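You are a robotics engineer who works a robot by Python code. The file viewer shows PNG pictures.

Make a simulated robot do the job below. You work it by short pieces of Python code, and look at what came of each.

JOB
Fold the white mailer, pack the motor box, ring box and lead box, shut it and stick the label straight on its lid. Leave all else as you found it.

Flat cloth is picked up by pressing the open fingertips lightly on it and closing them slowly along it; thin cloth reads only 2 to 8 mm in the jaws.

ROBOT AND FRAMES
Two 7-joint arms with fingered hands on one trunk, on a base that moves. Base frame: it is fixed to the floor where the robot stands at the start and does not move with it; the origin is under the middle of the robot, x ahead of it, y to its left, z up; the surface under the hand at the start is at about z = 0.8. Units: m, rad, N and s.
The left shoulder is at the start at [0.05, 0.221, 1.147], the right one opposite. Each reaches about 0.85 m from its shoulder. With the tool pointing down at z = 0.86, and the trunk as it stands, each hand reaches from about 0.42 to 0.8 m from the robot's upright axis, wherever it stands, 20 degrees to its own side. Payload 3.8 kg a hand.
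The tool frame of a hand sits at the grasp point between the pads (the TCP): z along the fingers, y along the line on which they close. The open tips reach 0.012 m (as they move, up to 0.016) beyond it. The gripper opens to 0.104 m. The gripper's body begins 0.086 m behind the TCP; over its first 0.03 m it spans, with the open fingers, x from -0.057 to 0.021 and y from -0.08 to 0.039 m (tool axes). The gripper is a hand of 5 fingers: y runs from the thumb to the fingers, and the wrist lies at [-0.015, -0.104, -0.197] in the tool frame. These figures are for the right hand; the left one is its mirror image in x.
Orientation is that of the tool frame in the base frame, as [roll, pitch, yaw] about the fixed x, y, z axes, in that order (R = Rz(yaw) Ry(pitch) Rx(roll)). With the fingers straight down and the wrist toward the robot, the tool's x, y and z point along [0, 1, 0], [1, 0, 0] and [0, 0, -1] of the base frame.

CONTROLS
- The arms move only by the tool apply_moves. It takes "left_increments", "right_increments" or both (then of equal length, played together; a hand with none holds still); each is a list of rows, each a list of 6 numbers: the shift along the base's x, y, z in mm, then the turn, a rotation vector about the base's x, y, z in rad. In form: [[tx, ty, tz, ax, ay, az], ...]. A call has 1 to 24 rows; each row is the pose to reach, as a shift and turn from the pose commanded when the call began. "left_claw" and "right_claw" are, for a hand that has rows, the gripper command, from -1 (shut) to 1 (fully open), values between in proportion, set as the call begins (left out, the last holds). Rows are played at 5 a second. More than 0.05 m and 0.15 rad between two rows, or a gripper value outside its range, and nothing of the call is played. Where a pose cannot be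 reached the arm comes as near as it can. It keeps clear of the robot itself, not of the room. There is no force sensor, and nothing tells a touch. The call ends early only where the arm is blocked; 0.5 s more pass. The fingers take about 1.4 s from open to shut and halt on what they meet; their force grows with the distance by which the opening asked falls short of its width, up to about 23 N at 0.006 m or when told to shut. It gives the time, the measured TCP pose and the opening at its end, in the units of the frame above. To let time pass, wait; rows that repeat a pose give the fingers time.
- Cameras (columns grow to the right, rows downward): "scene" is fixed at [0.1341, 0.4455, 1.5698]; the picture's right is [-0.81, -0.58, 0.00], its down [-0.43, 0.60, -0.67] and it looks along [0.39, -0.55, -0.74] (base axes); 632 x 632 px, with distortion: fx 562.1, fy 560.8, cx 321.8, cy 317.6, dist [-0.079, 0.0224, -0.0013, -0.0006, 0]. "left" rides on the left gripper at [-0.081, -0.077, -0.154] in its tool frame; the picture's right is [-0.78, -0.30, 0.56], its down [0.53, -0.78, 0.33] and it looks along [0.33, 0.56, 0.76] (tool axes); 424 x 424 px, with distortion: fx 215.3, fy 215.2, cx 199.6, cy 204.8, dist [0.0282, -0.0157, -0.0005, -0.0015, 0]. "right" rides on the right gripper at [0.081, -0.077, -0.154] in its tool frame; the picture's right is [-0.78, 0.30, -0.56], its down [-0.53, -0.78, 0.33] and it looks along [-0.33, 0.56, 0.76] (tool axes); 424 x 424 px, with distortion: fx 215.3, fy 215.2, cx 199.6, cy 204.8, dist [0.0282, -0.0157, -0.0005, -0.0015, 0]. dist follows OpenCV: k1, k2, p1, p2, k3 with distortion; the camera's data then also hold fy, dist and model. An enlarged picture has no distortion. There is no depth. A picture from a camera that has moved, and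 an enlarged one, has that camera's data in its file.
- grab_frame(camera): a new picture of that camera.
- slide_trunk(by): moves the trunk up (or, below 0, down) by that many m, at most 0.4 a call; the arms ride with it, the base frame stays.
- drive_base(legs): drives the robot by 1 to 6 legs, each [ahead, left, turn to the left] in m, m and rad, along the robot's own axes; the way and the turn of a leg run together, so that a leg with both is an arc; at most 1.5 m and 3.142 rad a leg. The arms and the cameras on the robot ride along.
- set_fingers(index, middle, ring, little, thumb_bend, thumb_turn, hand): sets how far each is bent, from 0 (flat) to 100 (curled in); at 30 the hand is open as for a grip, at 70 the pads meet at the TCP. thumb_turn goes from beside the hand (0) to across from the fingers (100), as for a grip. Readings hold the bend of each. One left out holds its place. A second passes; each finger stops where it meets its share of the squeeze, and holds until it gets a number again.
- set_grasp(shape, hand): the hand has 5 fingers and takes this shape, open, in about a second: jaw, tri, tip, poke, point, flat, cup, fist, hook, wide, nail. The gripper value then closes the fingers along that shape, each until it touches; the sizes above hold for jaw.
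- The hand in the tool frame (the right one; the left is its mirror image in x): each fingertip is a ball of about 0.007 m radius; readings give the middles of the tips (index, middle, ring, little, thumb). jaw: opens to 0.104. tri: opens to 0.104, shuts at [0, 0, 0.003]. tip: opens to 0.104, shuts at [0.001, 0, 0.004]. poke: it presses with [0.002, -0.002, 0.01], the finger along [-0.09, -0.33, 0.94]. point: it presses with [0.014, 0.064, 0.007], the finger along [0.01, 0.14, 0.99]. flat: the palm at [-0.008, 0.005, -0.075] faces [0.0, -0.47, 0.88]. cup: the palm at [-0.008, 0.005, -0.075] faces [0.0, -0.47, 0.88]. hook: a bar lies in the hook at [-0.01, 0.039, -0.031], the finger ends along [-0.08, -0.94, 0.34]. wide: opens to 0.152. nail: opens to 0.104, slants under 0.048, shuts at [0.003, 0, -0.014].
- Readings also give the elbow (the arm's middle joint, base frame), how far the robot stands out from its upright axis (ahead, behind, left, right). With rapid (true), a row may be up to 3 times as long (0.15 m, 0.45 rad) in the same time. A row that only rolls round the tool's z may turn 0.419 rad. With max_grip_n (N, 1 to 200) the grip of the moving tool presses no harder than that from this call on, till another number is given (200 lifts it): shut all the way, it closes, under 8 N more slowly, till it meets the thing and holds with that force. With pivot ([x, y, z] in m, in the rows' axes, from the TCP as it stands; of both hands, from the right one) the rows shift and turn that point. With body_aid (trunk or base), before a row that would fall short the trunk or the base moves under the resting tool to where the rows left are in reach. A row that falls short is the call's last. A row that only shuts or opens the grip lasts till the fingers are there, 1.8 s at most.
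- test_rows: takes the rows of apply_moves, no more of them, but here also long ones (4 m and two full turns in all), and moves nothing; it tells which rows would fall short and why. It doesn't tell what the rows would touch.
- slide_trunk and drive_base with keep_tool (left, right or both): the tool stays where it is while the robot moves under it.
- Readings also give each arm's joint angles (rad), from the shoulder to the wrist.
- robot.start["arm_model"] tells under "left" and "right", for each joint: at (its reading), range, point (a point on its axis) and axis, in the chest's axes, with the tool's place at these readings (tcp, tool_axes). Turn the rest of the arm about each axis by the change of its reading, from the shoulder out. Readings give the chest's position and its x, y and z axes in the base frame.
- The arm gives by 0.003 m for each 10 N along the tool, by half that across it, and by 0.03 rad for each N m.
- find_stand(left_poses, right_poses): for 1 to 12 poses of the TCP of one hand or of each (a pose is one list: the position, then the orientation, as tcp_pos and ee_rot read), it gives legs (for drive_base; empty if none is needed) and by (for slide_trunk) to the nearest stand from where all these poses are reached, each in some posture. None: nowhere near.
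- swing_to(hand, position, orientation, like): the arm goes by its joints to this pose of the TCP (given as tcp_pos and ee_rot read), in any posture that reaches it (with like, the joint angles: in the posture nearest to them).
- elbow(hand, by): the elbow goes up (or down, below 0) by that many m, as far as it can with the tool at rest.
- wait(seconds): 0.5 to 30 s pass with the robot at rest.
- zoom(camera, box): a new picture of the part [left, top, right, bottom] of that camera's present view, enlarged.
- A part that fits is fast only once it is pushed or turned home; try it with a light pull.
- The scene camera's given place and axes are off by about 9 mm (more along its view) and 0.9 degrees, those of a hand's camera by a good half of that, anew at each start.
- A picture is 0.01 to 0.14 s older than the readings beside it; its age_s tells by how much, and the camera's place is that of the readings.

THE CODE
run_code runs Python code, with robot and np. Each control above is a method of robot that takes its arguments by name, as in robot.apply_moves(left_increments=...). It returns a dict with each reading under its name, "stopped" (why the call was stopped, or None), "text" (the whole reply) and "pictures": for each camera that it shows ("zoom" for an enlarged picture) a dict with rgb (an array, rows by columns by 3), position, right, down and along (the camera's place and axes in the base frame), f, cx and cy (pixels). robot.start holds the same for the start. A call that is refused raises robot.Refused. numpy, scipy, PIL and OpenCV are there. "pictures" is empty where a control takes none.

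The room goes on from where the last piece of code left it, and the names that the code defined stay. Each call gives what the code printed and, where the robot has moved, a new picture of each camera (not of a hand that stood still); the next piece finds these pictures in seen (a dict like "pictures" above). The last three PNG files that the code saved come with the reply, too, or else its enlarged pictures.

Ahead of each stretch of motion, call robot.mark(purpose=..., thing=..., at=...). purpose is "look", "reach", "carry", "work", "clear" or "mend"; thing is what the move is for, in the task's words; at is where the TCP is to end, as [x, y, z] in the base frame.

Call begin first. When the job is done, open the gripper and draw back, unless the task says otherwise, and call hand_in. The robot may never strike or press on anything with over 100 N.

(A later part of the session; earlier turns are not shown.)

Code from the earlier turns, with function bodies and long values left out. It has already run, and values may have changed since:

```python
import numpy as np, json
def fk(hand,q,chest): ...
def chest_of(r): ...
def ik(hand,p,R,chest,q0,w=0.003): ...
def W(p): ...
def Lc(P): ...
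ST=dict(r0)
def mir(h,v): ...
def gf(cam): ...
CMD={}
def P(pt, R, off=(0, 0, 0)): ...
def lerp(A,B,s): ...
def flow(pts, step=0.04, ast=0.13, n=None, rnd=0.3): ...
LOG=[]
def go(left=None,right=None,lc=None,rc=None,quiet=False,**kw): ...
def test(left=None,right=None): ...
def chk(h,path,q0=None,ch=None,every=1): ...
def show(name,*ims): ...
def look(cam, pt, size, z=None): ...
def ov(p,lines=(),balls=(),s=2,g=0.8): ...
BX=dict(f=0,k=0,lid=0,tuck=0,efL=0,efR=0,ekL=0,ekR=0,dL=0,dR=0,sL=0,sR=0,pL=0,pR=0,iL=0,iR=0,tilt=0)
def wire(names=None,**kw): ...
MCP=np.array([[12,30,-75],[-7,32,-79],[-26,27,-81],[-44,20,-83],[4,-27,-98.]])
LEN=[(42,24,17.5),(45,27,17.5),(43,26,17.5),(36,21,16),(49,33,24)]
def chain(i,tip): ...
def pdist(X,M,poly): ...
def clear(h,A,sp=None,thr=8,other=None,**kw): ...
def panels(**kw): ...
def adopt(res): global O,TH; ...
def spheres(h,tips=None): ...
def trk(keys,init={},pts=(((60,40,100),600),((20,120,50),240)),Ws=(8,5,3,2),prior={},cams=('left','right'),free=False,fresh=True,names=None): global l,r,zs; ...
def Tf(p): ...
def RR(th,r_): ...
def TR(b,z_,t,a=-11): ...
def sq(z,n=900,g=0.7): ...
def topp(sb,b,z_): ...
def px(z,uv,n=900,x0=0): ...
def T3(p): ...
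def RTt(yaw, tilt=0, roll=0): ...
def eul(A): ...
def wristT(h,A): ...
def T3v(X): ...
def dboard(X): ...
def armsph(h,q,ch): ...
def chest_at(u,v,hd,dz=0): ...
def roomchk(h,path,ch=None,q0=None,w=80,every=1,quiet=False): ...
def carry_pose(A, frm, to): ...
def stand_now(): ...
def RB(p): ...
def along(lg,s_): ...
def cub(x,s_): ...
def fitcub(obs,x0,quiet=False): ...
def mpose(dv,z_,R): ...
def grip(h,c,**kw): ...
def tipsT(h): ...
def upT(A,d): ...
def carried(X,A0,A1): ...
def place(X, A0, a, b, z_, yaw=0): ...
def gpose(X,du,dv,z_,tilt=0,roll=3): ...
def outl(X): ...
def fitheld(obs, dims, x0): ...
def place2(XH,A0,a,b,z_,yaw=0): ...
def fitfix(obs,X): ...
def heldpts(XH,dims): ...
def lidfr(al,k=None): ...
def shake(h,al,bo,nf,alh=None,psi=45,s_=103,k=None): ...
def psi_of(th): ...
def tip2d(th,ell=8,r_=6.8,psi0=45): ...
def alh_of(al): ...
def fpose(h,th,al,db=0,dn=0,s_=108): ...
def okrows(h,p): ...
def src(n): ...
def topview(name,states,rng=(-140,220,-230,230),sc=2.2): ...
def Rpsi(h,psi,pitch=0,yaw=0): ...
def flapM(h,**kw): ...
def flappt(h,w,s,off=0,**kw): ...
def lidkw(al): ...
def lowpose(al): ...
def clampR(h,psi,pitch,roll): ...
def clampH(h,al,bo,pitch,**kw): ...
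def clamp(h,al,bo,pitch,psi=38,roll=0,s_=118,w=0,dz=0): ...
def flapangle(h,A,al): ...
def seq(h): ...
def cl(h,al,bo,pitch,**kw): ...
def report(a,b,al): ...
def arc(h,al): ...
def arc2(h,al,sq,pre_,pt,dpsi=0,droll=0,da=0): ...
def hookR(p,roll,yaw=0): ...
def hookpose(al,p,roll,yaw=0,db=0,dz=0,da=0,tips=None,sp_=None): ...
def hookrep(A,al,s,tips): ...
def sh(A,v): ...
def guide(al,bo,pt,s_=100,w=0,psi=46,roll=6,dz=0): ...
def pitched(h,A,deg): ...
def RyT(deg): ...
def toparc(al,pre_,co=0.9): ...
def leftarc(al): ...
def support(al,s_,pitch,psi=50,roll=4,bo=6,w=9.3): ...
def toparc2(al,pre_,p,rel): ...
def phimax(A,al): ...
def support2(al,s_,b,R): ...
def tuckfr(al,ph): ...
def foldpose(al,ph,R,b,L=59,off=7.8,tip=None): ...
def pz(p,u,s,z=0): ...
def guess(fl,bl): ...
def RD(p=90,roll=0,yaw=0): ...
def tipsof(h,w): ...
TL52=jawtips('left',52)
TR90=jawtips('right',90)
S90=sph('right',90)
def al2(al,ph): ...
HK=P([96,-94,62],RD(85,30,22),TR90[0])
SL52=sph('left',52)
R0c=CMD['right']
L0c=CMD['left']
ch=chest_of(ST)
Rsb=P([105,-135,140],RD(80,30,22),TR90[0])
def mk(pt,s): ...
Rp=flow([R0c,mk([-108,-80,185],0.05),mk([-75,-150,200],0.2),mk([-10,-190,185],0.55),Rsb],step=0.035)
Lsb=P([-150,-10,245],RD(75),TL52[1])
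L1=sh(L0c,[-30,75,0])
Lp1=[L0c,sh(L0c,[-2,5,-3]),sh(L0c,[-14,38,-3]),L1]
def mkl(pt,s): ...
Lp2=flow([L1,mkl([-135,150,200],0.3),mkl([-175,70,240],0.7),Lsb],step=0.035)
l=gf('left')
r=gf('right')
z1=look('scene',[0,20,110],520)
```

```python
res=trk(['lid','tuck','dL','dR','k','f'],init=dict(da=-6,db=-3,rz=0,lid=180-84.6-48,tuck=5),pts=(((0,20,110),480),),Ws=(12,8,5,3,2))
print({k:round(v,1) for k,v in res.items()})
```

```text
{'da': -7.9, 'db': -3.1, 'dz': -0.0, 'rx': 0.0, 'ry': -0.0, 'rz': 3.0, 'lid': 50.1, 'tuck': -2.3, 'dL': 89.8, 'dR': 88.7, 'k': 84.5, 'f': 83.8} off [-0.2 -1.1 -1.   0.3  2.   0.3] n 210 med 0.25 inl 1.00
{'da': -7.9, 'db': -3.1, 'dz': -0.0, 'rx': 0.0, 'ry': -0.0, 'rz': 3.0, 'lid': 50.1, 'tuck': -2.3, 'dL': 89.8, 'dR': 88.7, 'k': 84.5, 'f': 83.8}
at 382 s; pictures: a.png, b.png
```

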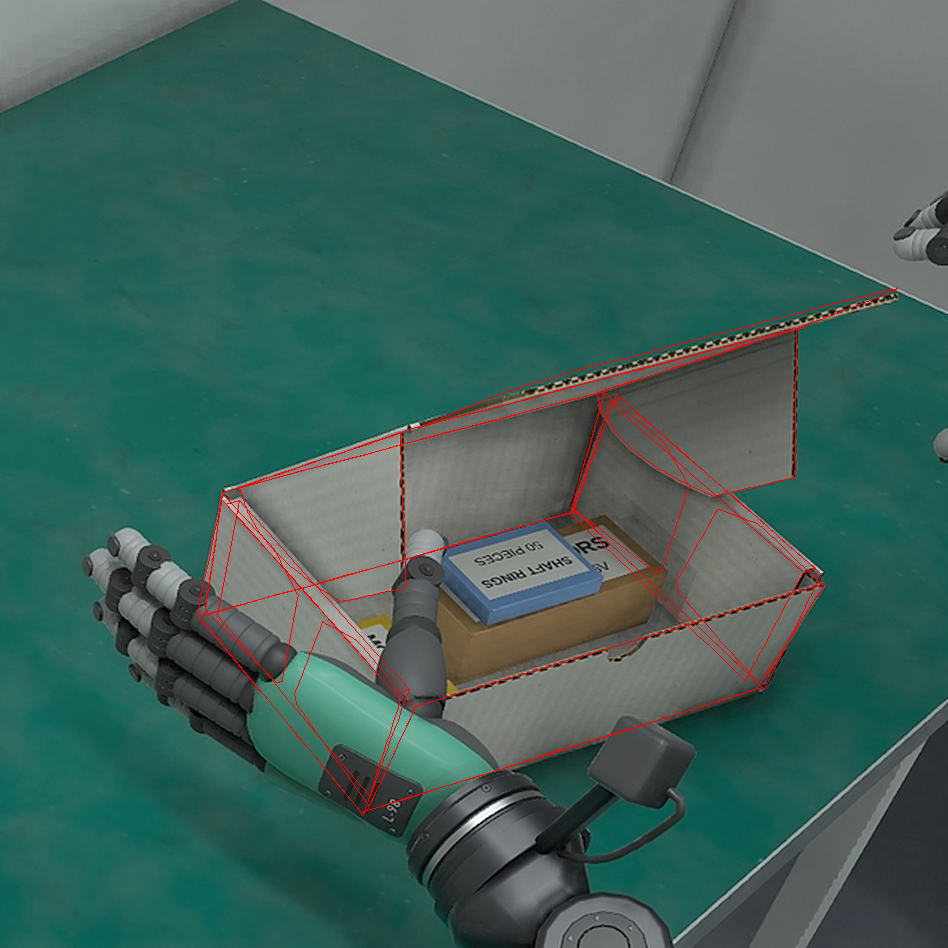

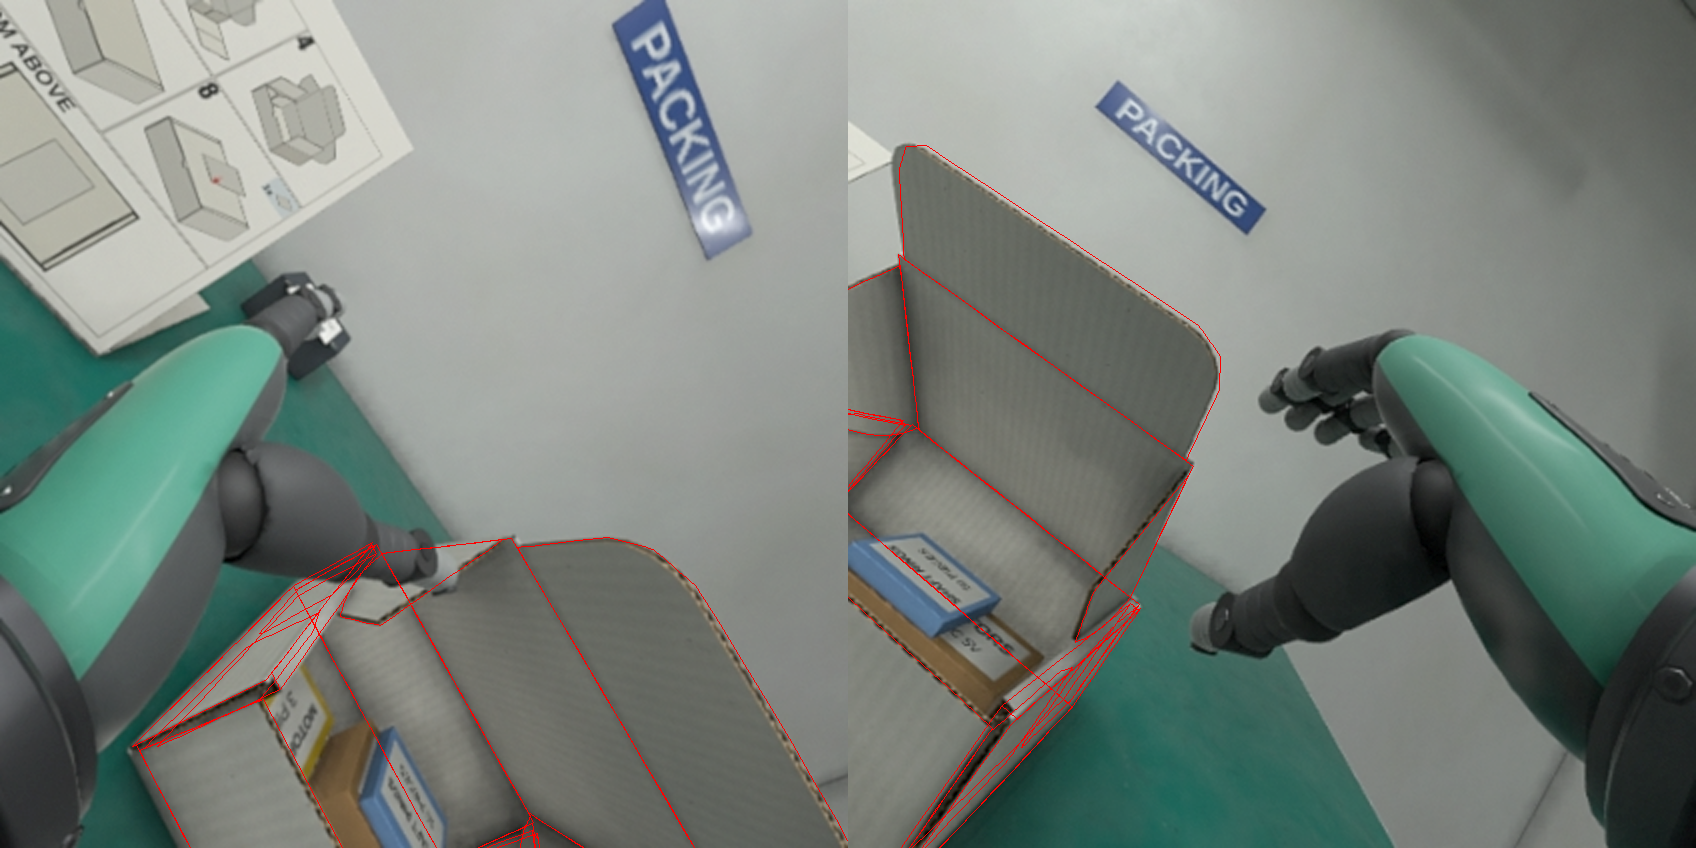

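```python
adopt(res);BX['tuck']=-2.3
import math
def prof(p,fi='middle'):
    base={'middle':[(0,0,7.6),(6,16,8.2),(9,43,9),(-1,87,10)],'index':[(0,0,7.6),(3,17,8.2),(4,41,9),(-3,82,10)]}[fi]
    t=math.radians(90-p);c,s=math.cos(t),math.sin(t)
    return [(x*c-z*s,x*s+z*c,r_) for x,z,r_ in base]
def segseg(p1,p2,q1,q2):
    best=None
    for (P_,A_,B_,sw) in((p1,q1,q2,0),(p2,q1,q2,0),(q1,p1,p2,1),(q2,p1,p2,1)):
        dx,dz=B_[0]-A_[0],B_[1]-A_[1];L2=dx*dx+dz*dz+1e-12;t=max(0,min(1,((P_[0]-A_[0])*dx+(P_[1]-A_[1])*dz)/L2));C=(A_[0]+t*dx,A_[1]+t*dz);d=math.hypot(P_[0]-C[0],P_[1]-C[1])
        if best is None or d<best[0]: best=(d,P_,C) if sw==0 else (d,C,P_)
    return best
def sim(path,mu=0.3,muw=0.4,al=45.4,ph=-2,alr=63,phr=-2,fl=200,M0=300,Hd=2.2,kk=11,kc=2.5,steps=60,fi='middle',verbose=True,phmax=None):
    # path: list of (a,z,p); units N, mm, deg
    H=(86,78.5);F=(-86.6,78);al=math.radians(al);ph=math.radians(ph);alr=math.radians(alr);phr=math.radians(phr);K=kk*57.3
    fr={};flf=-min(fl,K*(alr-al));out=[];Fmax=0
    for i in range(len(path)-1):
        n=int(max(abs(path[i+1][0]-path[i][0]),abs(path[i+1][1]-path[i][1]),abs(path[i+1][2]-path[i][2]),1)*steps)
        for j in range(n):
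            s=(j+1)/n;x,z,p=[path[i][m]*(1-s)+path[i+1][m]*s for m in range(3)];vx,vz=(path[i+1][0]-path[i][0])/n,(path[i+1][1]-path[i][1])/n
            C=(H[0]-155*math.cos(al),H[1]+155*math.sin(al));E=(C[0]-73*math.cos(al-ph),C[1]+73*math.sin(al-ph))
            Mh=K*(alr-al);My=M0+Hd*(95.4-math.degrees(al)-20)
            if Mh>My: alr=al+My/K;Mh=My
            Mt=K*(ph-phr);My=M0+Hd*(math.degrees(ph)-20)
            if Mt>My: phr=ph-My/K;Mt=My
            Qa=Mh+flf;Qp=-Mt;cs=[]
            pr=prof(p,fi);best=None
            for m in range(3):
                d,P_,Q_=segseg(C,E,(x+pr[m][0],z+pr[m][1]),(x+pr[m+1][0],z+pr[m+1][1]));pen=pr[m][2]+1.5-d
                if best is None or pen>best[0]: best=(pen,P_,Q_,d)
            if best[0]>0: cs.append(('f',best[0]*kc,best[1],((best[1][0]-best[2][0])/best[3],(best[1][1]-best[2][1])/best[3]),mu,(vx,vz)))
            else: fr.pop('f',None)
            tx,tz=-math.cos(al-ph),math.sin(al-ph);nx,nz=math.sin(al-ph),math.cos(al-ph);L=(F[0]-C[0])*tx+(F[1]-C[1])*tz;h=(F[0]-C[0])*nx+(F[1]-C[1])*nz
            if 0<L<74 and -3<h<4: cs.append(('w',(h+3)*10,F,(nx,nz),muw,(0,0)))
            else: fr.pop('w',None)
            Ft={}
            for nm_,N,Pt,nn,m_,v in cs:
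                T=max(-m_*N,min(m_*N,fr.get(nm_,0)));fr[nm_]=T;fx,fz=N*nn[0]-T*nn[1],N*nn[1]+T*nn[0];Ft[nm_]=(fx,fz,Pt)
                Qa+=fx*(Pt[1]-H[1])-fz*(Pt[0]-H[0]);Qp+=-fx*(Pt[1]-C[1])+fz*(Pt[0]-C[0])
            da,dp=Qa/1.2e6,Qp/1.5e5;al+=da;ph+=dp;flf=max(-fl,min(fl,flf-da*3e4))
            for nm_,N,Pt,nn,m_,v in cs:
                ux=da*(Pt[1]-H[1])-dp*(Pt[1]-C[1])-v[0];uz=-da*(Pt[0]-H[0])+dp*(Pt[0]-C[0])-v[1];fr[nm_]-=3*(-nn[1]*ux+nn[0]*uz)
            if 'f' in Ft: Fmax=max(Fmax,math.hypot(*Ft['f'][:2]))
        f=Ft.get('f',(0,0,(0,0)));w=Ft.get('w',(0,0,0));tip=(-f[1]*(-80-f[2][0])-f[0]*f[2][1]+max(0,f[0]-0.45*(3.5-f[1]))*78)/1000
        out.append((math.degrees(al),math.degrees(ph),E,f))
        if verbose: print('tip(%4.0f,%4.0f,%2.0f) al %5.1f ph %5.1f E(%4.0f,%4.0f) F(%5.1f,%5.1f) at dz %3.0f wall %4.1f tipM %.2f rest %.0f'%(x,z,p,math.degrees(al),math.degrees(ph),*E,f[0],f[1],f[2][1]-z if f[0] else 0,math.hypot(w[0],w[1]),tip,math.degrees(phr)))
    return out,Fmax
def face(al,ph,L,off=9.1):
    C,d,n=tuckfr(al,ph);X=C+L*d+off*n;return X[0],X[2]
pathW=[(*face(46,-2,66),85),(*face(35,6,63),85),(*face(22,8,61),85),(*face(10,10,64),85),(*face(2,16,66),85),(*face(3,28,65),85),(*face(4.5,40,64),85)]
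o,Fm=sim(pathW);print(Fm)
```

```text
O [ 0.323 -0.489  0.799] TH -31.31 edge a -182.2
tip( -92, 206,85) al  37.3 ph  12.8 E(-104, 203) F( -1.8, -2.1) at dz  -7 wall  0.0 tipM 0.39 rest -2
tip(-115, 160,85) al  24.6 ph  15.8 E(-127, 154) F( -1.4, -3.0) at dz  -8 wall  0.0 tipM 0.33 rest -2
tip(-131, 115,85) al  12.4 ph  16.7 E(-138, 106) F( -0.7, -3.3) at dz  -8 wall  0.0 tipM 0.24 rest -2
tip(-135,  77,85) al   2.9 ph  17.6 E(-139,  68) F( -0.1, -3.4) at dz  -8 wall  0.0 tipM 0.19 rest -2
tip(-132,  67,85) al   3.3 ph  25.8 E(-136,  60) F(  2.4, -8.4) at dz  -5 wall 11.3 tipM 0.27 rest -2
tip(-126,  61,85) al   4.3 ph  34.8 E(-131,  53) F(  7.6, -9.9) at dz  -4 wall 19.3 tipM 0.12 rest 5
12.435890905878843
at 382 s; pictures: none, as the robot has not moved
```

```python
pathW=[(*face(45.4,-2,66),85),(*face(38,10,62),85),(*face(28,12,58),85),(*face(18,14,56),85),(*face(8,15,58),85),(*face(2,18,65),85),(*face(2.5,30,66),85),(*face(4,42,66),85)]
print(np.round(pathW,0).tolist())
pathT=[(-130,52,85),(-136,46,85),(-141,40,82),(-140,32,78),(-132,32,75),(-122,36,75),(-112,45,75),(-104,58,75),(-98,72,78),(-92,86,82),(-84,92,88),(-76,94,90)]
for mu,muw in((0.3,0.4),(0.8,0.4)):
    print(mu,muw);o,Fm=sim(pathW+pathT,mu=mu,muw=muw,steps=40);print(Fm)
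```

```text
[[-61.0, 244.0, 85.0], [-87.0, 211.0, 85.0], [-104.0, 176.0, 85.0], [-117.0, 139.0, 85.0], [-126.0, 102.0, 85.0], [-134.0, 75.0, 85.0], [-132.0, 63.0, 85.0], [-126.0, 56.0, 85.0]]
0.3 0.4
tip( -87, 211,85) al  39.2 ph  13.2 E(-100, 209) F( -2.0, -2.1) at dz  -7 wall  0.0 tipM 0.42 rest -2
tip(-104, 176,85) al  29.8 ph  16.9 E(-120, 172) F( -0.2, -3.6) at dz  -7 wall  0.0 tipM 0.13 rest -2
tip(-117, 139,85) al  19.6 ph  18.1 E(-133, 132) F( -0.3, -3.8) at dz  -8 wall  0.0 tipM 0.19 rest -2
tip(-126, 102,85) al   8.9 ph  16.8 E(-139,  93) F( -0.6, -3.7) at dz  -8 wall  0.0 tipM 0.22 rest -2
tip(-134,  75,85) al   2.7 ph  18.5 E(-139,  66) F( -0.1, -5.2) at dz  -7 wall  3.0 tipM 0.28 rest -2
tip(-132,  63,85) al   3.6 ph  29.5 E(-134,  56) F(  1.8,-11.1) at dz  -4 wall 16.8 tipM 0.45 rest 0
tip(-126,  56,85) al   4.4 ph  38.1 E(-129,  50) F(  5.2,-14.2) at dz  -3 wall 27.2 tipM 0.36 rest 7
tip(-130,  52,85) al   4.8 ph  40.3 E(-128,  49) F(  4.5,-13.2) at dz  -3 wall 28.4 tipM 0.41 rest 9
tip(-136,  46,85) al   5.7 ph  41.2 E(-128,  52) F(  5.8, -3.6) at dz   6 wall  6.9 tipM 0.08 rest 11
tip(-141,  40,82) al   5.4 ph  37.9 E(-130,  54) F(  3.6, -2.8) at dz  14 wall  1.7 tipM 0.01 rest 11
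tip(-140,  32,78) al   5.5 ph  37.1 E(-130,  55) F(  5.4, -1.1) at dz  23 wall  0.0 tipM 0.02 rest 11
tip(-132,  32,75) al   7.3 ph  44.2 E(-126,  54) F( 11.8,  1.3) at dz  22 wall  0.0 tipM 0.14 rest 12
tip(-122,  36,75) al  12.3 ph  59.0 E(-116,  58) F( 10.3,  1.4) at dz  22 wall  0.0 tipM 0.08 rest 24
tip(-112,  45,75) al  17.8 ph  71.1 E(-105,  67) F(  9.4,  1.5) at dz  22 wall  0.0 tipM -0.01 rest 34
tip(-104,  58,75) al  23.8 ph  79.7 E( -97,  80) F(  8.5,  1.0) at dz  22 wall  0.0 tipM -0.13 rest 40
tip( -98,  72,78) al  29.6 ph  85.6 E( -90,  95) F(  8.2,  0.7) at dz  23 wall  0.0 tipM -0.24 rest 45
tip( -92,  86,82) al  35.5 ph  90.5 E( -82, 109) F(  8.2,  0.4) at dz  23 wall  0.0 tipM -0.36 rest 49
tip( -84,  92,88) al  39.3 ph  98.0 E( -72, 114) F(  8.8,  0.5) at dz  22 wall  0.0 tipM -0.42 rest 55
tip( -76,  94,90) al  41.6 ph 104.8 E( -63, 116) F(  8.3, -0.0) at dz  22 wall  0.0 tipM -0.44 rest 61
15.126776790561092
0.8 0.4
tip( -87, 211,85) al  39.4 ph  13.9 E(-100, 208) F( -1.7, -2.4) at dz  -7 wall  0.0 tipM 0.36 rest -2
tip(-104, 176,85) al  30.6 ph  19.4 E(-119, 171) F(  1.6, -4.4) at dz  -7 wall  0.0 tipM -0.15 rest -2
tip(-117, 139,85) al  20.8 ph  22.1 E(-132, 132) F(  2.1, -4.4) at dz  -7 wall  0.0 tipM -0.12 rest -2
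tip(-126, 102,85) al   9.0 ph  17.0 E(-139,  92) F( -2.2, -3.7) at dz  -8 wall  0.0 tipM 0.37 rest -2
tip(-134,  75,85) al   2.6 ph  17.8 E(-139,  66) F( -2.8, -6.5) at dz  -7 wall  4.9 tipM 0.53 rest -2
tip(-132,  63,85) al   3.3 ph  28.4 E(-135,  57) F( -3.5,-14.5) at dz  -4 wall 20.2 tipM 0.93 rest -1
tip(-126,  56,85) al   4.1 ph  36.8 E(-130,  50) F(  1.0,-18.0) at dz  -2 wall 30.4 tipM 0.75 rest 6
tip(-130,  52,85) al   4.3 ph  38.6 E(-129,  49) F( -1.4,-18.8) at dz  -3 wall 33.0 tipM 0.98 rest 8
tip(-136,  46,85) al   5.3 ph  40.4 E(-128,  51) F(  5.1, -7.1) at dz   5 wall 14.9 tipM 0.11 rest 10
tip(-141,  40,82) al   5.0 ph  37.1 E(-130,  53) F(  2.7, -5.6) at dz  13 wall  7.6 tipM 0.14 rest 10
tip(-140,  32,78) al   5.2 ph  37.4 E(-130,  54) F(  5.2, -3.4) at dz  22 wall  5.4 tipM 0.06 rest 10
tip(-132,  32,75) al   6.7 ph  44.4 E(-126,  52) F( 11.6,  1.3) at dz  20 wall  0.0 tipM 0.16 rest 12
tip(-122,  36,75) al  11.6 ph  59.2 E(-115,  56) F( 10.2,  1.5) at dz  20 wall  0.0 tipM 0.10 rest 24
tip(-112,  45,75) al  17.1 ph  71.4 E(-105,  65) F(  9.4,  1.6) at dz  20 wall  0.0 tipM 0.02 rest 34
tip(-104,  58,75) al  23.1 ph  80.0 E( -96,  78) F(  8.4,  1.1) at dz  20 wall  0.0 tipM -0.10 rest 41
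tip( -98,  72,78) al  28.9 ph  86.0 E( -89,  92) F(  8.2,  0.8) at dz  20 wall  0.0 tipM -0.22 rest 46
tip( -92,  86,82) al  34.7 ph  91.0 E( -82, 106) F(  8.2,  0.5) at dz  20 wall  0.0 tipM -0.34 rest 50
tip( -84,  92,88) al  38.4 ph  98.3 E( -72, 112) F(  8.8,  0.6) at dz  20 wall  0.0 tipM -0.39 rest 55
tip( -76,  94,90) al  40.7 ph 105.1 E( -63, 114) F(  8.2,  0.0) at dz  20 wall  0.0 tipM -0.41 rest 61
19.231921112768973
at 382 s; pictures: none, as the robot has not moved
```

```python
print(np.round(np.array(ST['left_fingertips'])*1000,1).tolist(),ST['left_bend'])
seenT={}
for c_,s_ in LOG:
    for h in('left','right'):
        if h+'_fingertips' in s_:
            T=np.array(s_[h+'_fingertips'])*1000;b=s_[h+'_bend'];seenT[(h,round(T[4,1]/4))]=(b,T[4].round(0).tolist(),T[1].round(0).tolist(),s_[h+'_gripper_width'])
for k in sorted(seenT): print(k,seenT[k])
```

```text
[[-10.6, 93.6, -21.8], [10.2, 102.8, -14.4], [31.8, 93.7, -20.7], [53.7, 74.8, -35.8], [-1.4, -36.0, 5.7]] [2.0, 3.0, 3.0, 2.0, 32.0, 100.0]
('left', -18) ([27.0, 27.0, 22.0, 18.0, 0.0, 100.0], [-2.0, -71.0, -4.0], [11.0, 66.0, 0.0], 0.1221)
('left', -17) ([28.0, 26.0, 25.0, 24.0, 4.0, 100.0], [0.0, -66.0, -3.0], [11.0, 67.0, -1.0], 0.1226)
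('left', -16) ([40.0, 40.0, 26.0, 24.0, 26.0, 93.0], [8.0, -64.0, -1.0], [12.0, 47.0, 3.0], 0.0962)
('left', -15) ([33.0, 30.0, 30.0, 30.0, 35.0, 97.0], [0.0, -59.0, 1.0], [11.0, 59.0, 4.0], 0.0952)
('left', -14) ([5.0, 3.0, 2.0, 0.0, 32.0, 100.0], [-2.0, -56.0, 2.0], [11.0, 103.0, -16.0], 0.1331)
('left', -12) ([38.0, 37.0, 38.0, 38.0, 37.0, 98.0], [0.0, -50.0, 3.0], [11.0, 49.0, 4.0], 0.0856)
('left', -11) ([43.0, 47.0, 42.0, 47.0, 34.0, 98.0], [0.0, -45.0, 5.0], [11.0, 36.0, 5.0], 0.0806)
('left', -10) ([2.0, 3.0, 3.0, 2.0, 32.0, 100.0], [3.0, -38.0, 6.0], [10.0, 103.0, -14.0], 0.121)
('left', -9) ([2.0, 3.0, 3.0, 2.0, 32.0, 100.0], [-1.0, -36.0, 6.0], [10.0, 103.0, -14.0], 0.1184)
('left', -8) ([2.0, 3.0, 3.0, 2.0, 32.0, 100.0], [-4.0, -32.0, 6.0], [10.0, 103.0, -14.0], 0.114)
('left', -7) ([48.0, 48.0, 50.0, 53.0, 54.0, 100.0], [0.0, -27.0, 2.0], [11.0, 36.0, 4.0], 0.0504)
('left', -6) ([58.0, 58.0, 57.0, 57.0, 58.0, 100.0], [0.0, -25.0, 4.0], [12.0, 23.0, 3.0], 0.0327)
('left', -4) ([56.0, 56.0, 53.0, 59.0, 60.0, 100.0], [-0.0, -16.0, 1.0], [12.0, 25.0, 2.0], 0.0358)
('left', -3) ([58.0, 59.0, 59.0, 64.0, 63.0, 100.0], [-1.0, -11.0, 1.0], [11.0, 22.0, 4.0], 0.0227)
('left', -2) ([71.0, 71.0, 71.0, 72.0, 69.0, 100.0], [0.0, -8.0, 3.0], [8.0, 3.0, 4.0], 0.0002)
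('left', -1) ([65.0, 65.0, 66.0, 68.0, 68.0, 100.0], [-1.0, -6.0, -1.0], [11.0, 14.0, 4.0], 0.01)
('right', -19) ([37.0, 38.0, 37.0, 32.0, 0.0, 97.0], [-1.0, -78.0, -9.0], [-12.0, 48.0, 4.0], 0.1126)
('right', -15) ([31.0, 30.0, 30.0, 30.0, 30.0, 97.0], [0.0, -60.0, 1.0], [-11.0, 58.0, 4.0], 0.103)
('right', -14) ([32.0, 30.0, 30.0, 31.0, 38.0, 98.0], [-0.0, -54.0, 1.0], [-11.0, 60.0, 3.0], 0.091)
('right', -13) ([36.0, 35.0, 36.0, 36.0, 36.0, 98.0], [0.0, -53.0, 3.0], [-10.0, 53.0, 4.0], 0.0898)
('right', -12) ([32.0, 30.0, 30.0, 31.0, 37.0, 96.0], [2.0, -46.0, 4.0], [-11.0, 60.0, 3.0], 0.09)
('right', -10) ([45.0, 45.0, 46.0, 46.0, 46.0, 99.0], [0.0, -40.0, 3.0], [-12.0, 39.0, 4.0], 0.064)
('right', -8) ([1.0, 3.0, 3.0, 1.0, 32.0, 100.0], [4.0, -32.0, 6.0], [-11.0, 102.0, -16.0], 0.1148)
('right', -7) ([0.0, 3.0, 3.0, 1.0, 32.0, 100.0], [10.0, -27.0, 5.0], [-10.0, 102.0, -16.0], 0.1123)
('right', -6) ([0.0, 3.0, 4.0, 1.0, 70.0, 100.0], [14.0, -22.0, 4.0], [-10.0, 102.0, -16.0], 0.1103)
('right', -3) ([61.0, 60.0, 58.0, 63.0, 63.0, 100.0], [0.0, -12.0, 1.0], [-11.0, 21.0, 5.0], 0.0235)
('right', -2) ([67.0, 67.0, 66.0, 67.0, 67.0, 100.0], [1.0, -7.0, 2.0], [-10.0, 12.0, 3.0], 0.0102)
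('right', -1) ([71.0, 93.0, 95.0, 96.0, 100.0, 100.0], [6.0, -3.0, -41.0], [-9.0, -4.0, -47.0], 0.0001)
at 382 s; pictures: none, as the robot has not moved
```

```python
print(MCP,LEN)
TW=np.array([[-8,80,-10],[11,84,-6],[30,81,-11],[48,70,-30],[0,-80,-10.]])
SW=spheres('left',TW)
def tchain(T):
    c=np.array(chain(4,mir('left',T)[4]));return c[::-1]-c[-1]
prof0=prof
def prof(p,fi='middle'):
    if fi in('middle','index'): return prof0(p,fi)
    c=tchain(fi);t=math.radians(p);return [(y*math.sin(t)+z*math.cos(t),y*math.cos(t)-z*math.sin(t),r_) for (x,y,z),r_ in zip(c,(8.5,9.5,12,17))]
class TT(list): pass
for p in(50,60,70,80): print(p,np.round(prof(p,TT(TW.tolist())),0).tolist())
```

```text
[[ 12.  30. -75.]
 [ -7.  32. -79.]
 [-26.  27. -81.]
 [-44.  20. -83.]
 [  4. -27. -98.]] [(42, 24, 17.5), (45, 27, 17.5), (43, 26, 17.5), (36, 21, 16), (49, 33, 24)]
50 [[0.0, 0.0, 8.0], [-13.0, 20.0, 10.0], [-18.0, 53.0, 12.0], [-16.0, 101.0, 17.0]]
60 [[0.0, 0.0, 8.0], [-9.0, 22.0, 10.0], [-9.0, 55.0, 12.0], [2.0, 103.0, 17.0]]
70 [[0.0, 0.0, 8.0], [-5.0, 23.0, 10.0], [1.0, 56.0, 12.0], [20.0, 101.0, 17.0]]
80 [[0.0, 0.0, 8.0], [-1.0, 24.0, 10.0], [10.0, 55.0, 12.0], [37.0, 96.0, 17.0]]
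at 382 s; pictures: none, as the robot has not moved
```

```python
TF=np.array([[-10.6,93.6,-21.8],[10.2,102.8,-14.4],[31.8,93.7,-20.7],[53.7,74.8,-35.8],[0,-78,-9.]])
SF=spheres('left',TF);fiT=TT(TF.tolist())
f2=lambda al,ph,L: face(al,ph,L,10)
pW=[(*f2(45.4,-2,66),60),(*f2(38,11,61),63),(*f2(28,14,58),67),(*f2(18,15,56),72),(*f2(9,16,58),75),(*f2(2.5,20,64),77),(*f2(3,32,66),76)]
pT=[(-133,57,75),(-137,50,73),(-136,42,71),(-129,38,70),(-120,40,70),(-111,48,70),(-104,60,70),(-98,76,68),(-92,88,66),(-84,91,64)]
for mu,muw in((0.2,0.4),(0.8,0.4)):
    print(mu,muw);o,Fm=sim(pW+pT,mu=mu,muw=muw,steps=40,fi=fiT);print(Fm)
for (x,z,p),(al,ph,E,f) in zip((pW+pT)[1:],o):
    A=P([x,-78,z],RD(p),TF[4]);print(round(x),round(z),p,[c for c in clear('left',A,sp=SF,thr=25,other=(HK,S90),**al2(al,ph)) if 'thumb' not in c or c[:2]=='f:'])
```

```text
0.2 0.4
tip( -86, 211,63) al  39.0 ph  13.4 E(-100, 208) F( -1.7, -2.3) at dz  -8 wall  0.0 tipM 0.38 rest -2
tip(-105, 175,67) al  29.0 ph  16.2 E(-121, 170) F( -1.4, -3.2) at dz  -8 wall  0.0 tipM 0.32 rest -2
tip(-117, 139,72) al  19.1 ph  17.5 E(-133, 131) F( -0.8, -3.7) at dz  -9 wall  0.0 tipM 0.25 rest -2
tip(-126, 106,75) al   9.7 ph  17.1 E(-139,  95) F( -0.3, -3.7) at dz  -8 wall  0.0 tipM 0.19 rest -2
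tip(-133,  76,77) al   2.7 ph  18.9 E(-139,  66) F(  0.4, -5.3) at dz  -8 wall  3.2 tipM 0.24 rest -2
tip(-131,  63,76) al   3.7 ph  30.3 E(-134,  56) F(  2.9,-10.7) at dz  -5 wall 16.8 tipM 0.35 rest 1
tip(-133,  57,75) al   4.3 ph  35.9 E(-131,  52) F(  4.1,-11.0) at dz  -5 wall 21.5 tipM 0.34 rest 5
tip(-137,  50,73) al   5.9 ph  37.0 E(-131,  57) F(  6.1,  0.1) at dz   7 wall  0.0 tipM 0.00 rest 8
tip(-136,  42,71) al   6.6 ph  33.2 E(-133,  64) F(  4.9, -2.0) at dz  22 wall  0.0 tipM -0.02 rest 8
tip(-129,  38,70) al   7.4 ph  39.7 E(-129,  59) F( 11.9,  1.2) at dz  21 wall  0.0 tipM 0.08 rest 9
tip(-120,  40,70) al  11.7 ph  53.7 E(-120,  61) F( 11.1,  1.3) at dz  21 wall  0.0 tipM 0.06 rest 20
tip(-111,  48,70) al  17.0 ph  65.5 E(-111,  69) F( 10.0,  1.4) at dz  21 wall  0.0 tipM -0.03 rest 29
tip(-104,  60,70) al  22.6 ph  73.6 E(-103,  81) F(  8.8,  0.9) at dz  21 wall  0.0 tipM -0.14 rest 36
tip( -98,  76,68) al  28.6 ph  77.9 E( -98,  97) F(  8.4,  0.9) at dz  21 wall  0.0 tipM -0.27 rest 39
tip( -92,  88,66) al  33.3 ph  81.2 E( -93, 109) F(  8.1, -3.2) at dz  21 wall  0.0 tipM -0.45 rest 42
tip( -84,  91,64) al  35.8 ph  87.1 E( -85, 112) F(  8.5, -3.0) at dz  21 wall  0.0 tipM -0.50 rest 46
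13.153174622299648
0.8 0.4
tip( -86, 211,63) al  39.3 ph  14.4 E(-100, 207) F( -0.9, -2.9) at dz  -8 wall  0.0 tipM 0.21 rest -2
tip(-105, 175,67) al  29.8 ph  18.9 E(-120, 169) F(  0.6, -4.1) at dz  -8 wall  0.0 tipM 0.00 rest -2
tip(-117, 139,72) al  20.2 ph  21.0 E(-132, 131) F(  1.5, -4.3) at dz  -8 wall  0.0 tipM -0.04 rest -2
tip(-126, 106,75) al   9.5 ph  16.3 E(-139,  95) F( -2.2, -3.6) at dz  -9 wall  0.0 tipM 0.38 rest -2
tip(-133,  76,77) al   2.6 ph  18.0 E(-139,  66) F( -3.0, -7.0) at dz  -7 wall  5.5 tipM 0.56 rest -2
tip(-131,  63,76) al   3.3 ph  28.8 E(-135,  56) F( -3.5,-15.0) at dz  -5 wall 21.0 tipM 0.94 rest -0
tip(-133,  57,75) al   3.9 ph  34.3 E(-132,  52) F( -2.4,-16.3) at dz  -4 wall 26.3 tipM 0.95 rest 4
tip(-137,  50,73) al   5.3 ph  38.3 E(-130,  53) F(  5.9, -2.9) at dz   3 wall  5.5 tipM 0.07 rest 8
tip(-136,  42,71) al   5.1 ph  36.4 E(-131,  54) F(  5.4, -2.4) at dz  12 wall  2.6 tipM 0.04 rest 8
tip(-129,  38,70) al   6.0 ph  43.4 E(-126,  50) F( 11.1, -2.9) at dz  12 wall  9.3 tipM 0.21 rest 11
tip(-120,  40,70) al   9.5 ph  56.2 E(-117,  51) F( 10.3,  1.6) at dz  11 wall  0.0 tipM 0.15 rest 22
tip(-111,  48,70) al  14.6 ph  67.9 E(-108,  59) F(  9.6,  1.8) at dz  11 wall  0.0 tipM 0.07 rest 31
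tip(-104,  60,70) al  20.1 ph  76.3 E(-100,  71) F(  8.5,  1.2) at dz  11 wall  0.0 tipM -0.05 rest 38
tip( -98,  76,68) al  26.4 ph  81.7 E( -94,  87) F(  8.1,  0.7) at dz  11 wall  0.0 tipM -0.18 rest 42
tip( -92,  88,66) al  31.2 ph  85.9 E( -89,  99) F(  8.2,  0.6) at dz  11 wall  0.0 tipM -0.28 rest 45
tip( -84,  91,64) al  33.7 ph  92.2 E( -81, 102) F(  8.4,  0.3) at dz  11 wall  0.0 tipM -0.32 rest 50
16.448523600097058
-86 211 63 []
-105 175 67 []
-117 139 72 ['HAND palm-cam 31']
-126 106 75 []
-133 76 77 []
-131 63 76 ['lid:middleT 22']
-133 57 75 ['lid:middleT 18']
-137 50 73 ['lid:middleT 15']
-136 42 71 ['lid:middleT 14']
-129 38 70 ['lid:middleT 12', 'dR:indexT 24']
-120 40 70 ['f:thumb1 24', 'lid:middleT 13', 'dR:indexT 24']
-111 48 70 ['f:thumb1 17', 'lid:middleT 19']
-104 60 70 ['f:thumbT 9', 'lid:palm 18', 'HAND indexT-index0 37']
-98 76 68 ['f:thumbT 1', 'lid:palm 20', 'HAND indexT-palm 40']
-92 88 66 ['f:thumbT 1', 'lid:palm 22']
-84 91 64 ['f:thumbT 3', 'lid:palm 21']
at 382 s; pictures: none, as the robot has not moved
```

```python
print(np.round(np.array(ST['right_fingertips'])*1000,1).tolist())
TRh=np.array(ST['right_fingertips'])*1000;TRh[4]=[-1,-78,-9]
SRh=spheres('right',TRh)
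nmh,Ch,rh=SRh;PN=[panels(**al2(al,10)) for al in(0,15,30,46)]
isf=np.array([n[:-1] in('index','middle','ring','little') and n[-1] in '2T' for n in nmh]);ist=np.array([n[:5]=='thumb' and n[-1] in '2T' for n in nmh])
chs=chest_of(ST);q0=np.array([-0.5,2.1,0.17,1.8,0,0,2.6]);out=[]
for p in(70,80,90,100):
  for ro in(20,35,50,60):
    for yw in(0,10,20,30,40):
      for bb in(-60,-70,-80):
        A=P([94.5,bb,68],RD(p,ro,yw),TRh[0]);X=Lc(Ch/1000@A[1].T+A[0]);d=np.full(len(X),1e3)
        for pn in PN:
            for n in('k','lid','sR','pR','dR','tuck'): d=np.minimum(d,pdist(X,*pn[n])-rh)
        inside=(X[:,0]<84)&(X[:,1]>-122)&(X[:,2]<80)
        if inside.any() or d[isf].min()<-2 or d[ist].min()<2 or d[~isf&~ist].min()<3 or (X[:,2]-rh).min()<8: continue
        q,e=ik('right',A[0],A[1],chs,q0)
        if e<0.001: out.append((bb,p,ro,yw,round(d[ist].min()),round(d[~isf&~ist].min()),Lc(TRh/1000@A[1].T+A[0]).round(0)[[1,2,4]].tolist(),q.round(1).tolist()))
for o_ in sorted(out,reverse=True)[:40]: print(o_)
```

```text
[[5.3, 51.6, 3.9], [-10.3, 52.7, 4.4], [-27.6, 52.5, -0.1], [-42.5, 51.6, -16.3], [0.3, -53.0, 3.4]]
(-60, 100, 50, 20, 3, 9, [[99.0, -69.0, 56.0], [104.0, -82.0, 45.0], [-13.0, -132.0, 86.0]], [-1.1, 2.3, 0.5, 1.3, 0.4, 0.6, 2.4])
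(-60, 100, 35, 30, 17, 10, [[102.0, -70.0, 58.0], [110.0, -84.0, 52.0], [-1.0, -145.0, 93.0]], [-1.0, 2.5, 0.5, 1.2, 0.1, 0.6, 2.6])
(-60, 100, 35, 20, 5, 9, [[100.0, -71.0, 58.0], [106.0, -87.0, 52.0], [-15.0, -127.0, 93.0]], [-0.9, 2.4, 0.4, 1.4, 0.1, 0.4, 2.7])
(-60, 100, 20, 40, 28, 9, [[105.0, -70.0, 62.0], [116.0, -84.0, 60.0], [10.0, -154.0, 99.0]], [-1.0, 2.5, 0.5, 1.2, -0.3, 0.6, 2.7])
(-60, 100, 20, 30, 16, 9, [[103.0, -72.0, 62.0], [112.0, -87.0, 60.0], [-5.0, -138.0, 99.0]], [-0.9, 2.5, 0.4, 1.4, -0.3, 0.5, 3.0])
(-60, 90, 50, 30, 5, 8, [[100.0, -68.0, 56.0], [107.0, -81.0, 45.0], [-11.0, -137.0, 71.0]], [-1.1, 2.4, 0.4, 1.3, 0.7, 0.7, 2.1])
(-60, 90, 35, 40, 21, 9, [[103.0, -69.0, 59.0], [114.0, -82.0, 52.0], [3.0, -153.0, 75.0]], [-1.1, 2.4, 0.6, 1.3, 0.2, 0.6, 2.3])
(-60, 90, 35, 30, 4, 7, [[102.0, -70.0, 59.0], [110.0, -85.0, 52.0], [-11.0, -136.0, 75.0]], [-1.0, 2.3, 0.5, 1.4, 0.1, 0.4, 2.5])
(-60, 90, 20, 40, 20, 7, [[105.0, -70.0, 62.0], [116.0, -84.0, 61.0], [2.0, -151.0, 78.0]], [-0.9, 2.5, 0.4, 1.4, -0.0, 0.4, 2.5])
(-60, 90, 20, 30, 2, 7, [[103.0, -72.0, 62.0], [111.0, -88.0, 61.0], [-13.0, -134.0, 78.0]], [-0.8, 2.5, 0.3, 1.6, 0.0, 0.2, 2.6])
(-60, 80, 50, 40, 9, 7, [[102.0, -67.0, 56.0], [110.0, -78.0, 45.0], [-7.0, -141.0, 57.0]], [-1.1, 2.5, 0.2, 1.3, 1.1, 0.8, 1.8])
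(-60, 80, 35, 40, 11, 6, [[103.0, -69.0, 59.0], [113.0, -82.0, 52.0], [-5.0, -143.0, 56.0]], [-1.1, 2.3, 0.6, 1.4, 0.4, 0.4, 2.0])
(-60, 80, 20, 40, 14, 5, [[105.0, -70.0, 62.0], [115.0, -85.0, 61.0], [-3.0, -145.0, 57.0]], [-1.0, 2.3, 0.6, 1.6, -0.1, 0.1, 2.4])
(-70, 100, 50, 20, 11, 9, [[99.0, -79.0, 56.0], [104.0, -92.0, 45.0], [-13.0, -142.0, 86.0]], [-1.1, 2.3, 0.5, 1.3, 0.4, 0.6, 2.4])
(-70, 100, 35, 30, 26, 10, [[102.0, -80.0, 58.0], [110.0, -94.0, 52.0], [-1.0, -155.0, 93.0]], [-1.0, 2.4, 0.4, 1.3, 0.1, 0.6, 2.6])
(-70, 100, 35, 20, 11, 9, [[100.0, -81.0, 58.0], [106.0, -97.0, 52.0], [-15.0, -137.0, 93.0]], [-0.9, 2.4, 0.4, 1.4, 0.1, 0.4, 2.7])
(-70, 100, 20, 40, 37, 9, [[105.0, -80.0, 62.0], [116.0, -94.0, 60.0], [10.0, -164.0, 99.0]], [-1.0, 2.5, 0.4, 1.3, -0.2, 0.6, 2.6])
(-70, 100, 20, 30, 23, 9, [[103.0, -82.0, 62.0], [112.0, -97.0, 60.0], [-5.0, -148.0, 99.0]], [-0.9, 2.5, 0.4, 1.4, -0.3, 0.5, 2.9])
(-70, 90, 50, 30, 15, 8, [[100.0, -78.0, 56.0], [107.0, -91.0, 45.0], [-11.0, -147.0, 71.0]], [-1.1, 2.4, 0.4, 1.3, 0.7, 0.7, 2.1])
(-70, 90, 35, 40, 31, 9, [[103.0, -79.0, 59.0], [114.0, -92.0, 52.0], [3.0, -163.0, 75.0]], [-1.1, 2.4, 0.5, 1.3, 0.2, 0.6, 2.3])
(-70, 90, 35, 30, 14, 7, [[102.0, -80.0, 59.0], [110.0, -95.0, 52.0], [-11.0, -146.0, 75.0]], [-1.0, 2.3, 0.5, 1.5, 0.1, 0.4, 2.5])
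(-70, 90, 20, 40, 30, 7, [[105.0, -80.0, 62.0], [116.0, -94.0, 61.0], [2.0, -161.0, 78.0]], [-0.9, 2.4, 0.4, 1.4, -0.0, 0.4, 2.5])
(-70, 90, 20, 30, 12, 7, [[103.0, -82.0, 62.0], [111.0, -98.0, 61.0], [-13.0, -144.0, 78.0]], [-0.8, 2.5, 0.3, 1.6, -0.0, 0.2, 2.6])
(-70, 80, 50, 40, 19, 7, [[102.0, -77.0, 56.0], [110.0, -88.0, 45.0], [-7.0, -151.0, 57.0]], [-1.1, 2.5, 0.2, 1.3, 1.0, 0.8, 1.8])
(-70, 80, 35, 40, 21, 6, [[103.0, -79.0, 59.0], [113.0, -92.0, 52.0], [-5.0, -153.0, 56.0]], [-1.1, 2.2, 0.6, 1.4, 0.4, 0.4, 2.1])
(-70, 80, 35, 30, 3, 4, [[102.0, -80.0, 59.0], [109.0, -95.0, 52.0], [-18.0, -135.0, 56.0]], [-1.1, 2.1, 0.7, 1.6, 0.3, 0.1, 2.1])
(-70, 80, 20, 40, 24, 5, [[105.0, -80.0, 62.0], [115.0, -95.0, 61.0], [-3.0, -155.0, 57.0]], [-1.0, 2.2, 0.5, 1.6, -0.1, 0.2, 2.3])
(-70, 70, 50, 40, 4, 3, [[102.0, -77.0, 56.0], [110.0, -89.0, 45.0], [-15.0, -135.0, 42.0]], [-1.1, 2.4, 0.3, 1.4, 1.3, 0.7, 1.5])
(-80, 100, 60, 10, 3, 6, [[97.0, -87.0, 54.0], [99.0, -99.0, 41.0], [-23.0, -135.0, 80.0]], [-1.1, 2.3, 0.5, 1.4, 0.9, 0.6, 2.1])
(-80, 100, 50, 20, 21, 9, [[99.0, -89.0, 56.0], [104.0, -102.0, 45.0], [-13.0, -152.0, 86.0]], [-1.1, 2.3, 0.5, 1.3, 0.4, 0.6, 2.4])
(-80, 100, 50, 10, 3, 6, [[97.0, -89.0, 56.0], [100.0, -103.0, 45.0], [-24.0, -132.0, 86.0]], [-1.1, 2.2, 0.6, 1.5, 0.3, 0.3, 2.5])
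(-80, 100, 35, 40, 50, 11, [[103.0, -89.0, 58.0], [114.0, -101.0, 52.0], [15.0, -180.0, 93.0]], [-1.1, 2.5, 0.4, 1.0, 0.2, 0.9, 2.4])
(-80, 100, 35, 30, 35, 10, [[102.0, -90.0, 58.0], [110.0, -104.0, 52.0], [-1.0, -165.0, 93.0]], [-1.0, 2.4, 0.4, 1.3, 0.1, 0.7, 2.6])
(-80, 100, 35, 20, 19, 9, [[100.0, -91.0, 58.0], [106.0, -107.0, 52.0], [-15.0, -147.0, 93.0]], [-0.9, 2.4, 0.4, 1.4, 0.1, 0.4, 2.7])
(-80, 100, 35, 10, 5, 7, [[98.0, -92.0, 58.0], [101.0, -108.0, 52.0], [-25.0, -127.0, 93.0]], [-0.8, 2.4, 0.3, 1.6, 0.2, 0.2, 2.8])
(-80, 100, 20, 40, 46, 9, [[105.0, -90.0, 62.0], [116.0, -104.0, 60.0], [10.0, -174.0, 99.0]], [-0.9, 2.5, 0.4, 1.3, -0.1, 0.6, 2.6])
(-80, 100, 20, 30, 32, 9, [[103.0, -92.0, 62.0], [112.0, -107.0, 60.0], [-5.0, -158.0, 99.0]], [-0.9, 2.5, 0.3, 1.4, -0.2, 0.5, 2.8])
(-80, 90, 60, 20, 6, 5, [[98.0, -87.0, 54.0], [102.0, -98.0, 42.0], [-22.0, -138.0, 69.0]], [-1.1, 2.3, 0.4, 1.4, 1.0, 0.7, 1.9])
(-80, 90, 50, 30, 25, 8, [[100.0, -88.0, 56.0], [107.0, -101.0, 45.0], [-11.0, -157.0, 71.0]], [-1.1, 2.3, 0.4, 1.3, 0.6, 0.7, 2.1])
(-80, 90, 50, 20, 6, 5, [[99.0, -89.0, 56.0], [104.0, -102.0, 45.0], [-23.0, -137.0, 71.0]], [-1.1, 2.2, 0.6, 1.5, 0.6, 0.4, 2.2])
at 382 s; pictures: none, as the robot has not moved
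```

```python
from scipy.optimize import least_squares
def clampB(T,ro=40,bi=-66,ai=95.0,zi=68,bt=-122.5,zt=88.5):
    def f(x):
        A=P([ai,bi,zi],RD(x[0],ro,x[1]),T[0]);t=Lc(T[4]/1000@A[1].T+A[0]);return [t[1]-bt,t[2]-zt]
    x=least_squares(f,[100,20]).x;return P([ai,bi,zi],RD(x[0],ro,x[1]),T[0]),x
TRg=TRh.copy();TRg[1,1]-=5;TRg[2,1]-=10;SRg=spheres('right',TRg)
for ro in(30,40,50):
    CB,x=clampB(TRg,ro);print(ro,x.round(1),Lc(TRg/1000@CB[1].T+CB[0]).round(0).tolist())
    for al in(0,25,46): print('   ',al,clear('right',CB,sp=SRg,thr=7,**al2(al,10)))
    q,e=ik('right',CB[0],CB[1],chs,q0);print('   ',q.round(2),e)
print([j['range'] for j in robot.start['arm_model']['right']['joints']] if 'joints' in robot.start['arm_model']['right'] else robot.start['arm_model']['right'].keys())
CB,x=clampB(TRg,40)
TWl=np.array([[-9,82,-11],[11,86,-7],[30,82,-12],[48,70,-30],[0,-84,-13.]]);SWl=spheres('left',TWl)
for (x_,z_,p_),(al,ph,E,f) in zip((pW+pT)[1:],o):
    A=P([x_,-70,z_],RD(p_-4),TWl[4]);print(round(x_),round(z_),p_-4,[c for c in clear('left',A,sp=SWl,thr=20,other=(CB,SRg),**al2(al,ph)) if 'thumb' not in c or c[:2] in('f:','HA')])
```

```text
30 [96.4 17.5] [[95.0, -66.0, 68.0], [95.0, -80.0, 60.0], [96.0, -98.0, 56.0], [113.0, -114.0, 61.0], [-21.0, -122.0, 89.0]]
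    0 ['k:indexT 1', 'lid:index2 4', 'efR:thumbT 6', 'dR:thumbT 6', 'sR:thumbT 1', 'pR:thumbT -1', 'iR:thumbT 3']
    25 ['k:indexT 1', 'lid:index2 4', 'efR:thumbT 6', 'dR:thumbT 1', 'sR:thumbT 1', 'pR:thumbT -1', 'iR:thumbT 3']
    46 ['k:indexT 1', 'lid:index2 3', 'efR:thumbT 6', 'dR:thumbT 1', 'sR:thumbT 1', 'pR:thumbT -1', 'iR:thumbT 3']
    [-0.84  2.48  0.31  1.56  0.11  0.22  2.76] 5.4673897301521656e-05
40 [98.6 14.6] [[95.0, -66.0, 68.0], [94.0, -79.0, 58.0], [94.0, -96.0, 51.0], [110.0, -113.0, 53.0], [-21.0, -122.0, 89.0]]
    0 ['k:indexT 1', 'lid:index2 4', 'efR:thumbT 6', 'dR:thumbT 6', 'sR:thumbT 1', 'pR:thumbT -1', 'iR:thumbT 3']
    25 ['k:indexT 1', 'lid:index2 4', 'efR:thumbT 6', 'dR:thumbT 1', 'sR:thumbT 1', 'pR:thumbT -1', 'iR:thumbT 3']
    46 ['k:indexT 1', 'lid:index2 4', 'efR:thumbT 6', 'dR:thumbT 1', 'sR:thumbT 1', 'pR:thumbT -1', 'iR:thumbT 3']
    [-0.95  2.33  0.45  1.51  0.17  0.3   2.68] 7.168577722638369e-05
50 [101.9  10.6] [[95.0, -66.0, 68.0], [93.0, -77.0, 56.0], [92.0, -93.0, 47.0], [108.0, -110.0, 44.0], [-21.0, -122.0, 88.0]]
    0 ['k:ringT -0', 'lid:index2 5', 'efR:thumbT 6', 'dR:thumbT 6', 'sR:thumbT 1', 'pR:thumbT -1', 'iR:thumbT 3']
    25 ['k:ringT -0', 'lid:index2 5', 'efR:thumbT 6', 'dR:thumbT 1', 'sR:thumbT 1', 'pR:thumbT -1', 'iR:thumbT 3']
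    46 ['k:ringT -0', 'lid:index2 5', 'efR:thumbT 6', 'dR:thumbT 1', 'sR:thumbT 1', 'pR:thumbT -1', 'iR:thumbT 3']
    [-1.08  2.24  0.58  1.45  0.3   0.4   2.57] 0.00010335725534142176
dict_keys(['at', 'range', 'point', 'axis', 'slides', 'tcp', 'tool_axes'])
-86 211 59 []
-105 175 63 []
-117 139 68 []
-126 106 71 []
-133 76 73 []
-131 63 72 ['lid:middleT 19']
-133 57 71 ['lid:middleT 15']
-137 50 69 ['lid:middleT 12']
-136 42 67 ['lid:middleT 10']
-129 38 66 ['lid:middleT 8']
-120 40 66 ['lid:middleT 8']
-111 48 66 ['f:thumb1 17', 'lid:middleT 13']
-104 60 66 ['f:thumbT 9']
-98 76 64 ['f:thumbT 1']
-92 88 62 ['f:thumbT 1']
-84 91 60 ['f:thumbT 3']
at 382 s; pictures: none, as the robot has not moved
```

```python
CB,x=clampB(TRg,35,bt=-123.5)
Rsb=sh(CB,[14,-16,22]);R1=CMD['right'];L1=CMD['left']
def mk(pt,s): return (W(pt),lerp(R1,Rsb,s)[1])
print(Lc(R1[0]).round(0),Lc(Rsb[0]).round(0))
Rp=flow([R1,mk([0,-185,185],0.35),mk([55,-165,150],0.8),Rsb],step=0.035)
print(len(Rp),okrows('right',Rp))
for i,A in enumerate(Rp): print(i,Lc(A[0]).round(0),clear('right',A,sp=SRg,thr=15))
q=chk('right',Rp,every=3)
Lsb=P([-72,-70,268],RD(56),TWl[4])
def mkl(pt,s): return P(pt,lerp(L1,Lsb,s)[1],TWl[4])
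print(Lc(TWl[4]/1000@L1[1].T+L1[0]).round(0))
Lp=flow([L1,mkl([-135,85,215],0.25),mkl([-120,20,275],0.65),Lsb],step=0.035)
print(len(Lp),okrows('left',Lp))
for i,A in enumerate(Lp): print(i,Lc(TWl[4]/1000@A[1].T+A[0]).round(0),clear('left',A,sp=SWl,thr=20,other=(Rp[min(i,len(Rp)-1)],SRg)),clear('left',A,thr=20))
q=chk('left',Lp,every=3)
test(left=Lp);test(right=Rp+[CB])
```

```text
[ -66. -148.  197.] [  63. -106.   96.]
11 True
0 [ -48. -158.  194.] []
1 [ -31. -168.  191.] []
2 [ -13. -177.  187.] []
3 [   2. -181.  182.] []
4 [  14. -180.  176.] []
5 [  26. -176.  169.] []
6 [  37. -172.  162.] []
7 [  47. -166.  154.] []
8 [  56. -154.  140.] []
9 [  60. -130.  118.] []
10 [  63. -106.   96.] ['k:middleT 14', 'lid:middleT 14']
0 [-0.14  1.83 -0.3   2.46 -0.77 -1.01  2.28] e5.1 elb [-310. -543.  402.] wr [-230. -280.  221.]
3 [ 0.01  2.01 -0.31  2.28 -0.5  -0.54  2.57] e0.0 elb [-318. -528.  459.] wr [-157. -311.  271.]
6 [-0.27  2.12 -0.01  1.99 -0.29 -0.1   2.73] e0.0 elb [-283. -494.  474.] wr [ -76. -311.  296.]
9 [-0.71  2.27  0.32  1.62 -0.12  0.26  2.84] e0.0 elb [-224. -434.  454.] wr [   4. -277.  277.]
10 [-0.87  2.35  0.41  1.49 -0.06  0.35  2.87] e0.0 elb [-204. -407.  439.] wr [  26. -256.  258.]
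[-113.   97.  160.]
14 True
0 [-119.   93.  175.] [] []
1 [-125.   89.  191.] [] []
2 [-131.   85.  207.] [] []
3 [-132.   76.  220.] [] ['tuck:thumbT 12']
4 [-131.   66.  229.] [] ['tuck:thumbT 6']
5 [-128.   54.  239.] [] ['tuck:thumbT 7']
6 [-126.   43.  250.] [] ['tuck:thumbT 15']
7 [-123.   32.  261.] [] []
8 [-118.   19.  268.] [] []
9 [-111.    3.  271.] [] []
10 [-102.  -15.  270.] [] []
11 [-92. -33. 269.] [] []
12 [-82. -51. 268.] ['tuck:thumbT 18'] []
13 [-72. -70. 268.] ['tuck:thumbT 16'] []
0 [ 0.35  0.45 -0.55  1.92 -0.64 -0.38  2.61] e0.0 elb [-600.  246.   89.] wr [-284.  175.  150.]
3 [ 0.69  0.71 -0.79  2.11 -0.25 -0.65  2.25] e0.0 elb [-569.  327.  159.] wr [-292.  168.  240.]
6 [ 1.05  0.68 -0.98  2.12  0.05 -0.89  1.84] e0.0 elb [-507.  340.  212.] wr [-277.  129.  317.]
9 [ 1.35  0.48 -1.12  2.    0.25 -1.11  1.51] e0.0 elb [-435.  314.  263.] wr [-250.   67.  378.]
12 [ 1.56  0.18 -1.27  1.73  0.34 -1.23  1.24] e0.0 elb [-373.  246.  311.] wr [-207.  -23.  403.]
13 [ 1.61  0.07 -1.3   1.61  0.37 -1.25  1.15] e0.0 elb [-358.  217.  327.] wr [-192.  -55.  409.]
every row is in reach
left fingertips at the last pose, as now bent (base frame): [[0.341, -0.595, 1.175], [0.361, -0.583, 1.173], [0.364, -0.559, 1.174], [0.355, -0.528, 1.175], [0.268, -0.539, 1.079]]
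every row is in reach
right fingertips at the last pose, as now bent (base frame): [[0.37, -0.594, 0.867], [0.366, -0.607, 0.857], [0.363, -0.623, 0.851], [0.36, -0.643, 0.856], [0.266, -0.58, 0.875]]
at 382 s; pictures: scene
```

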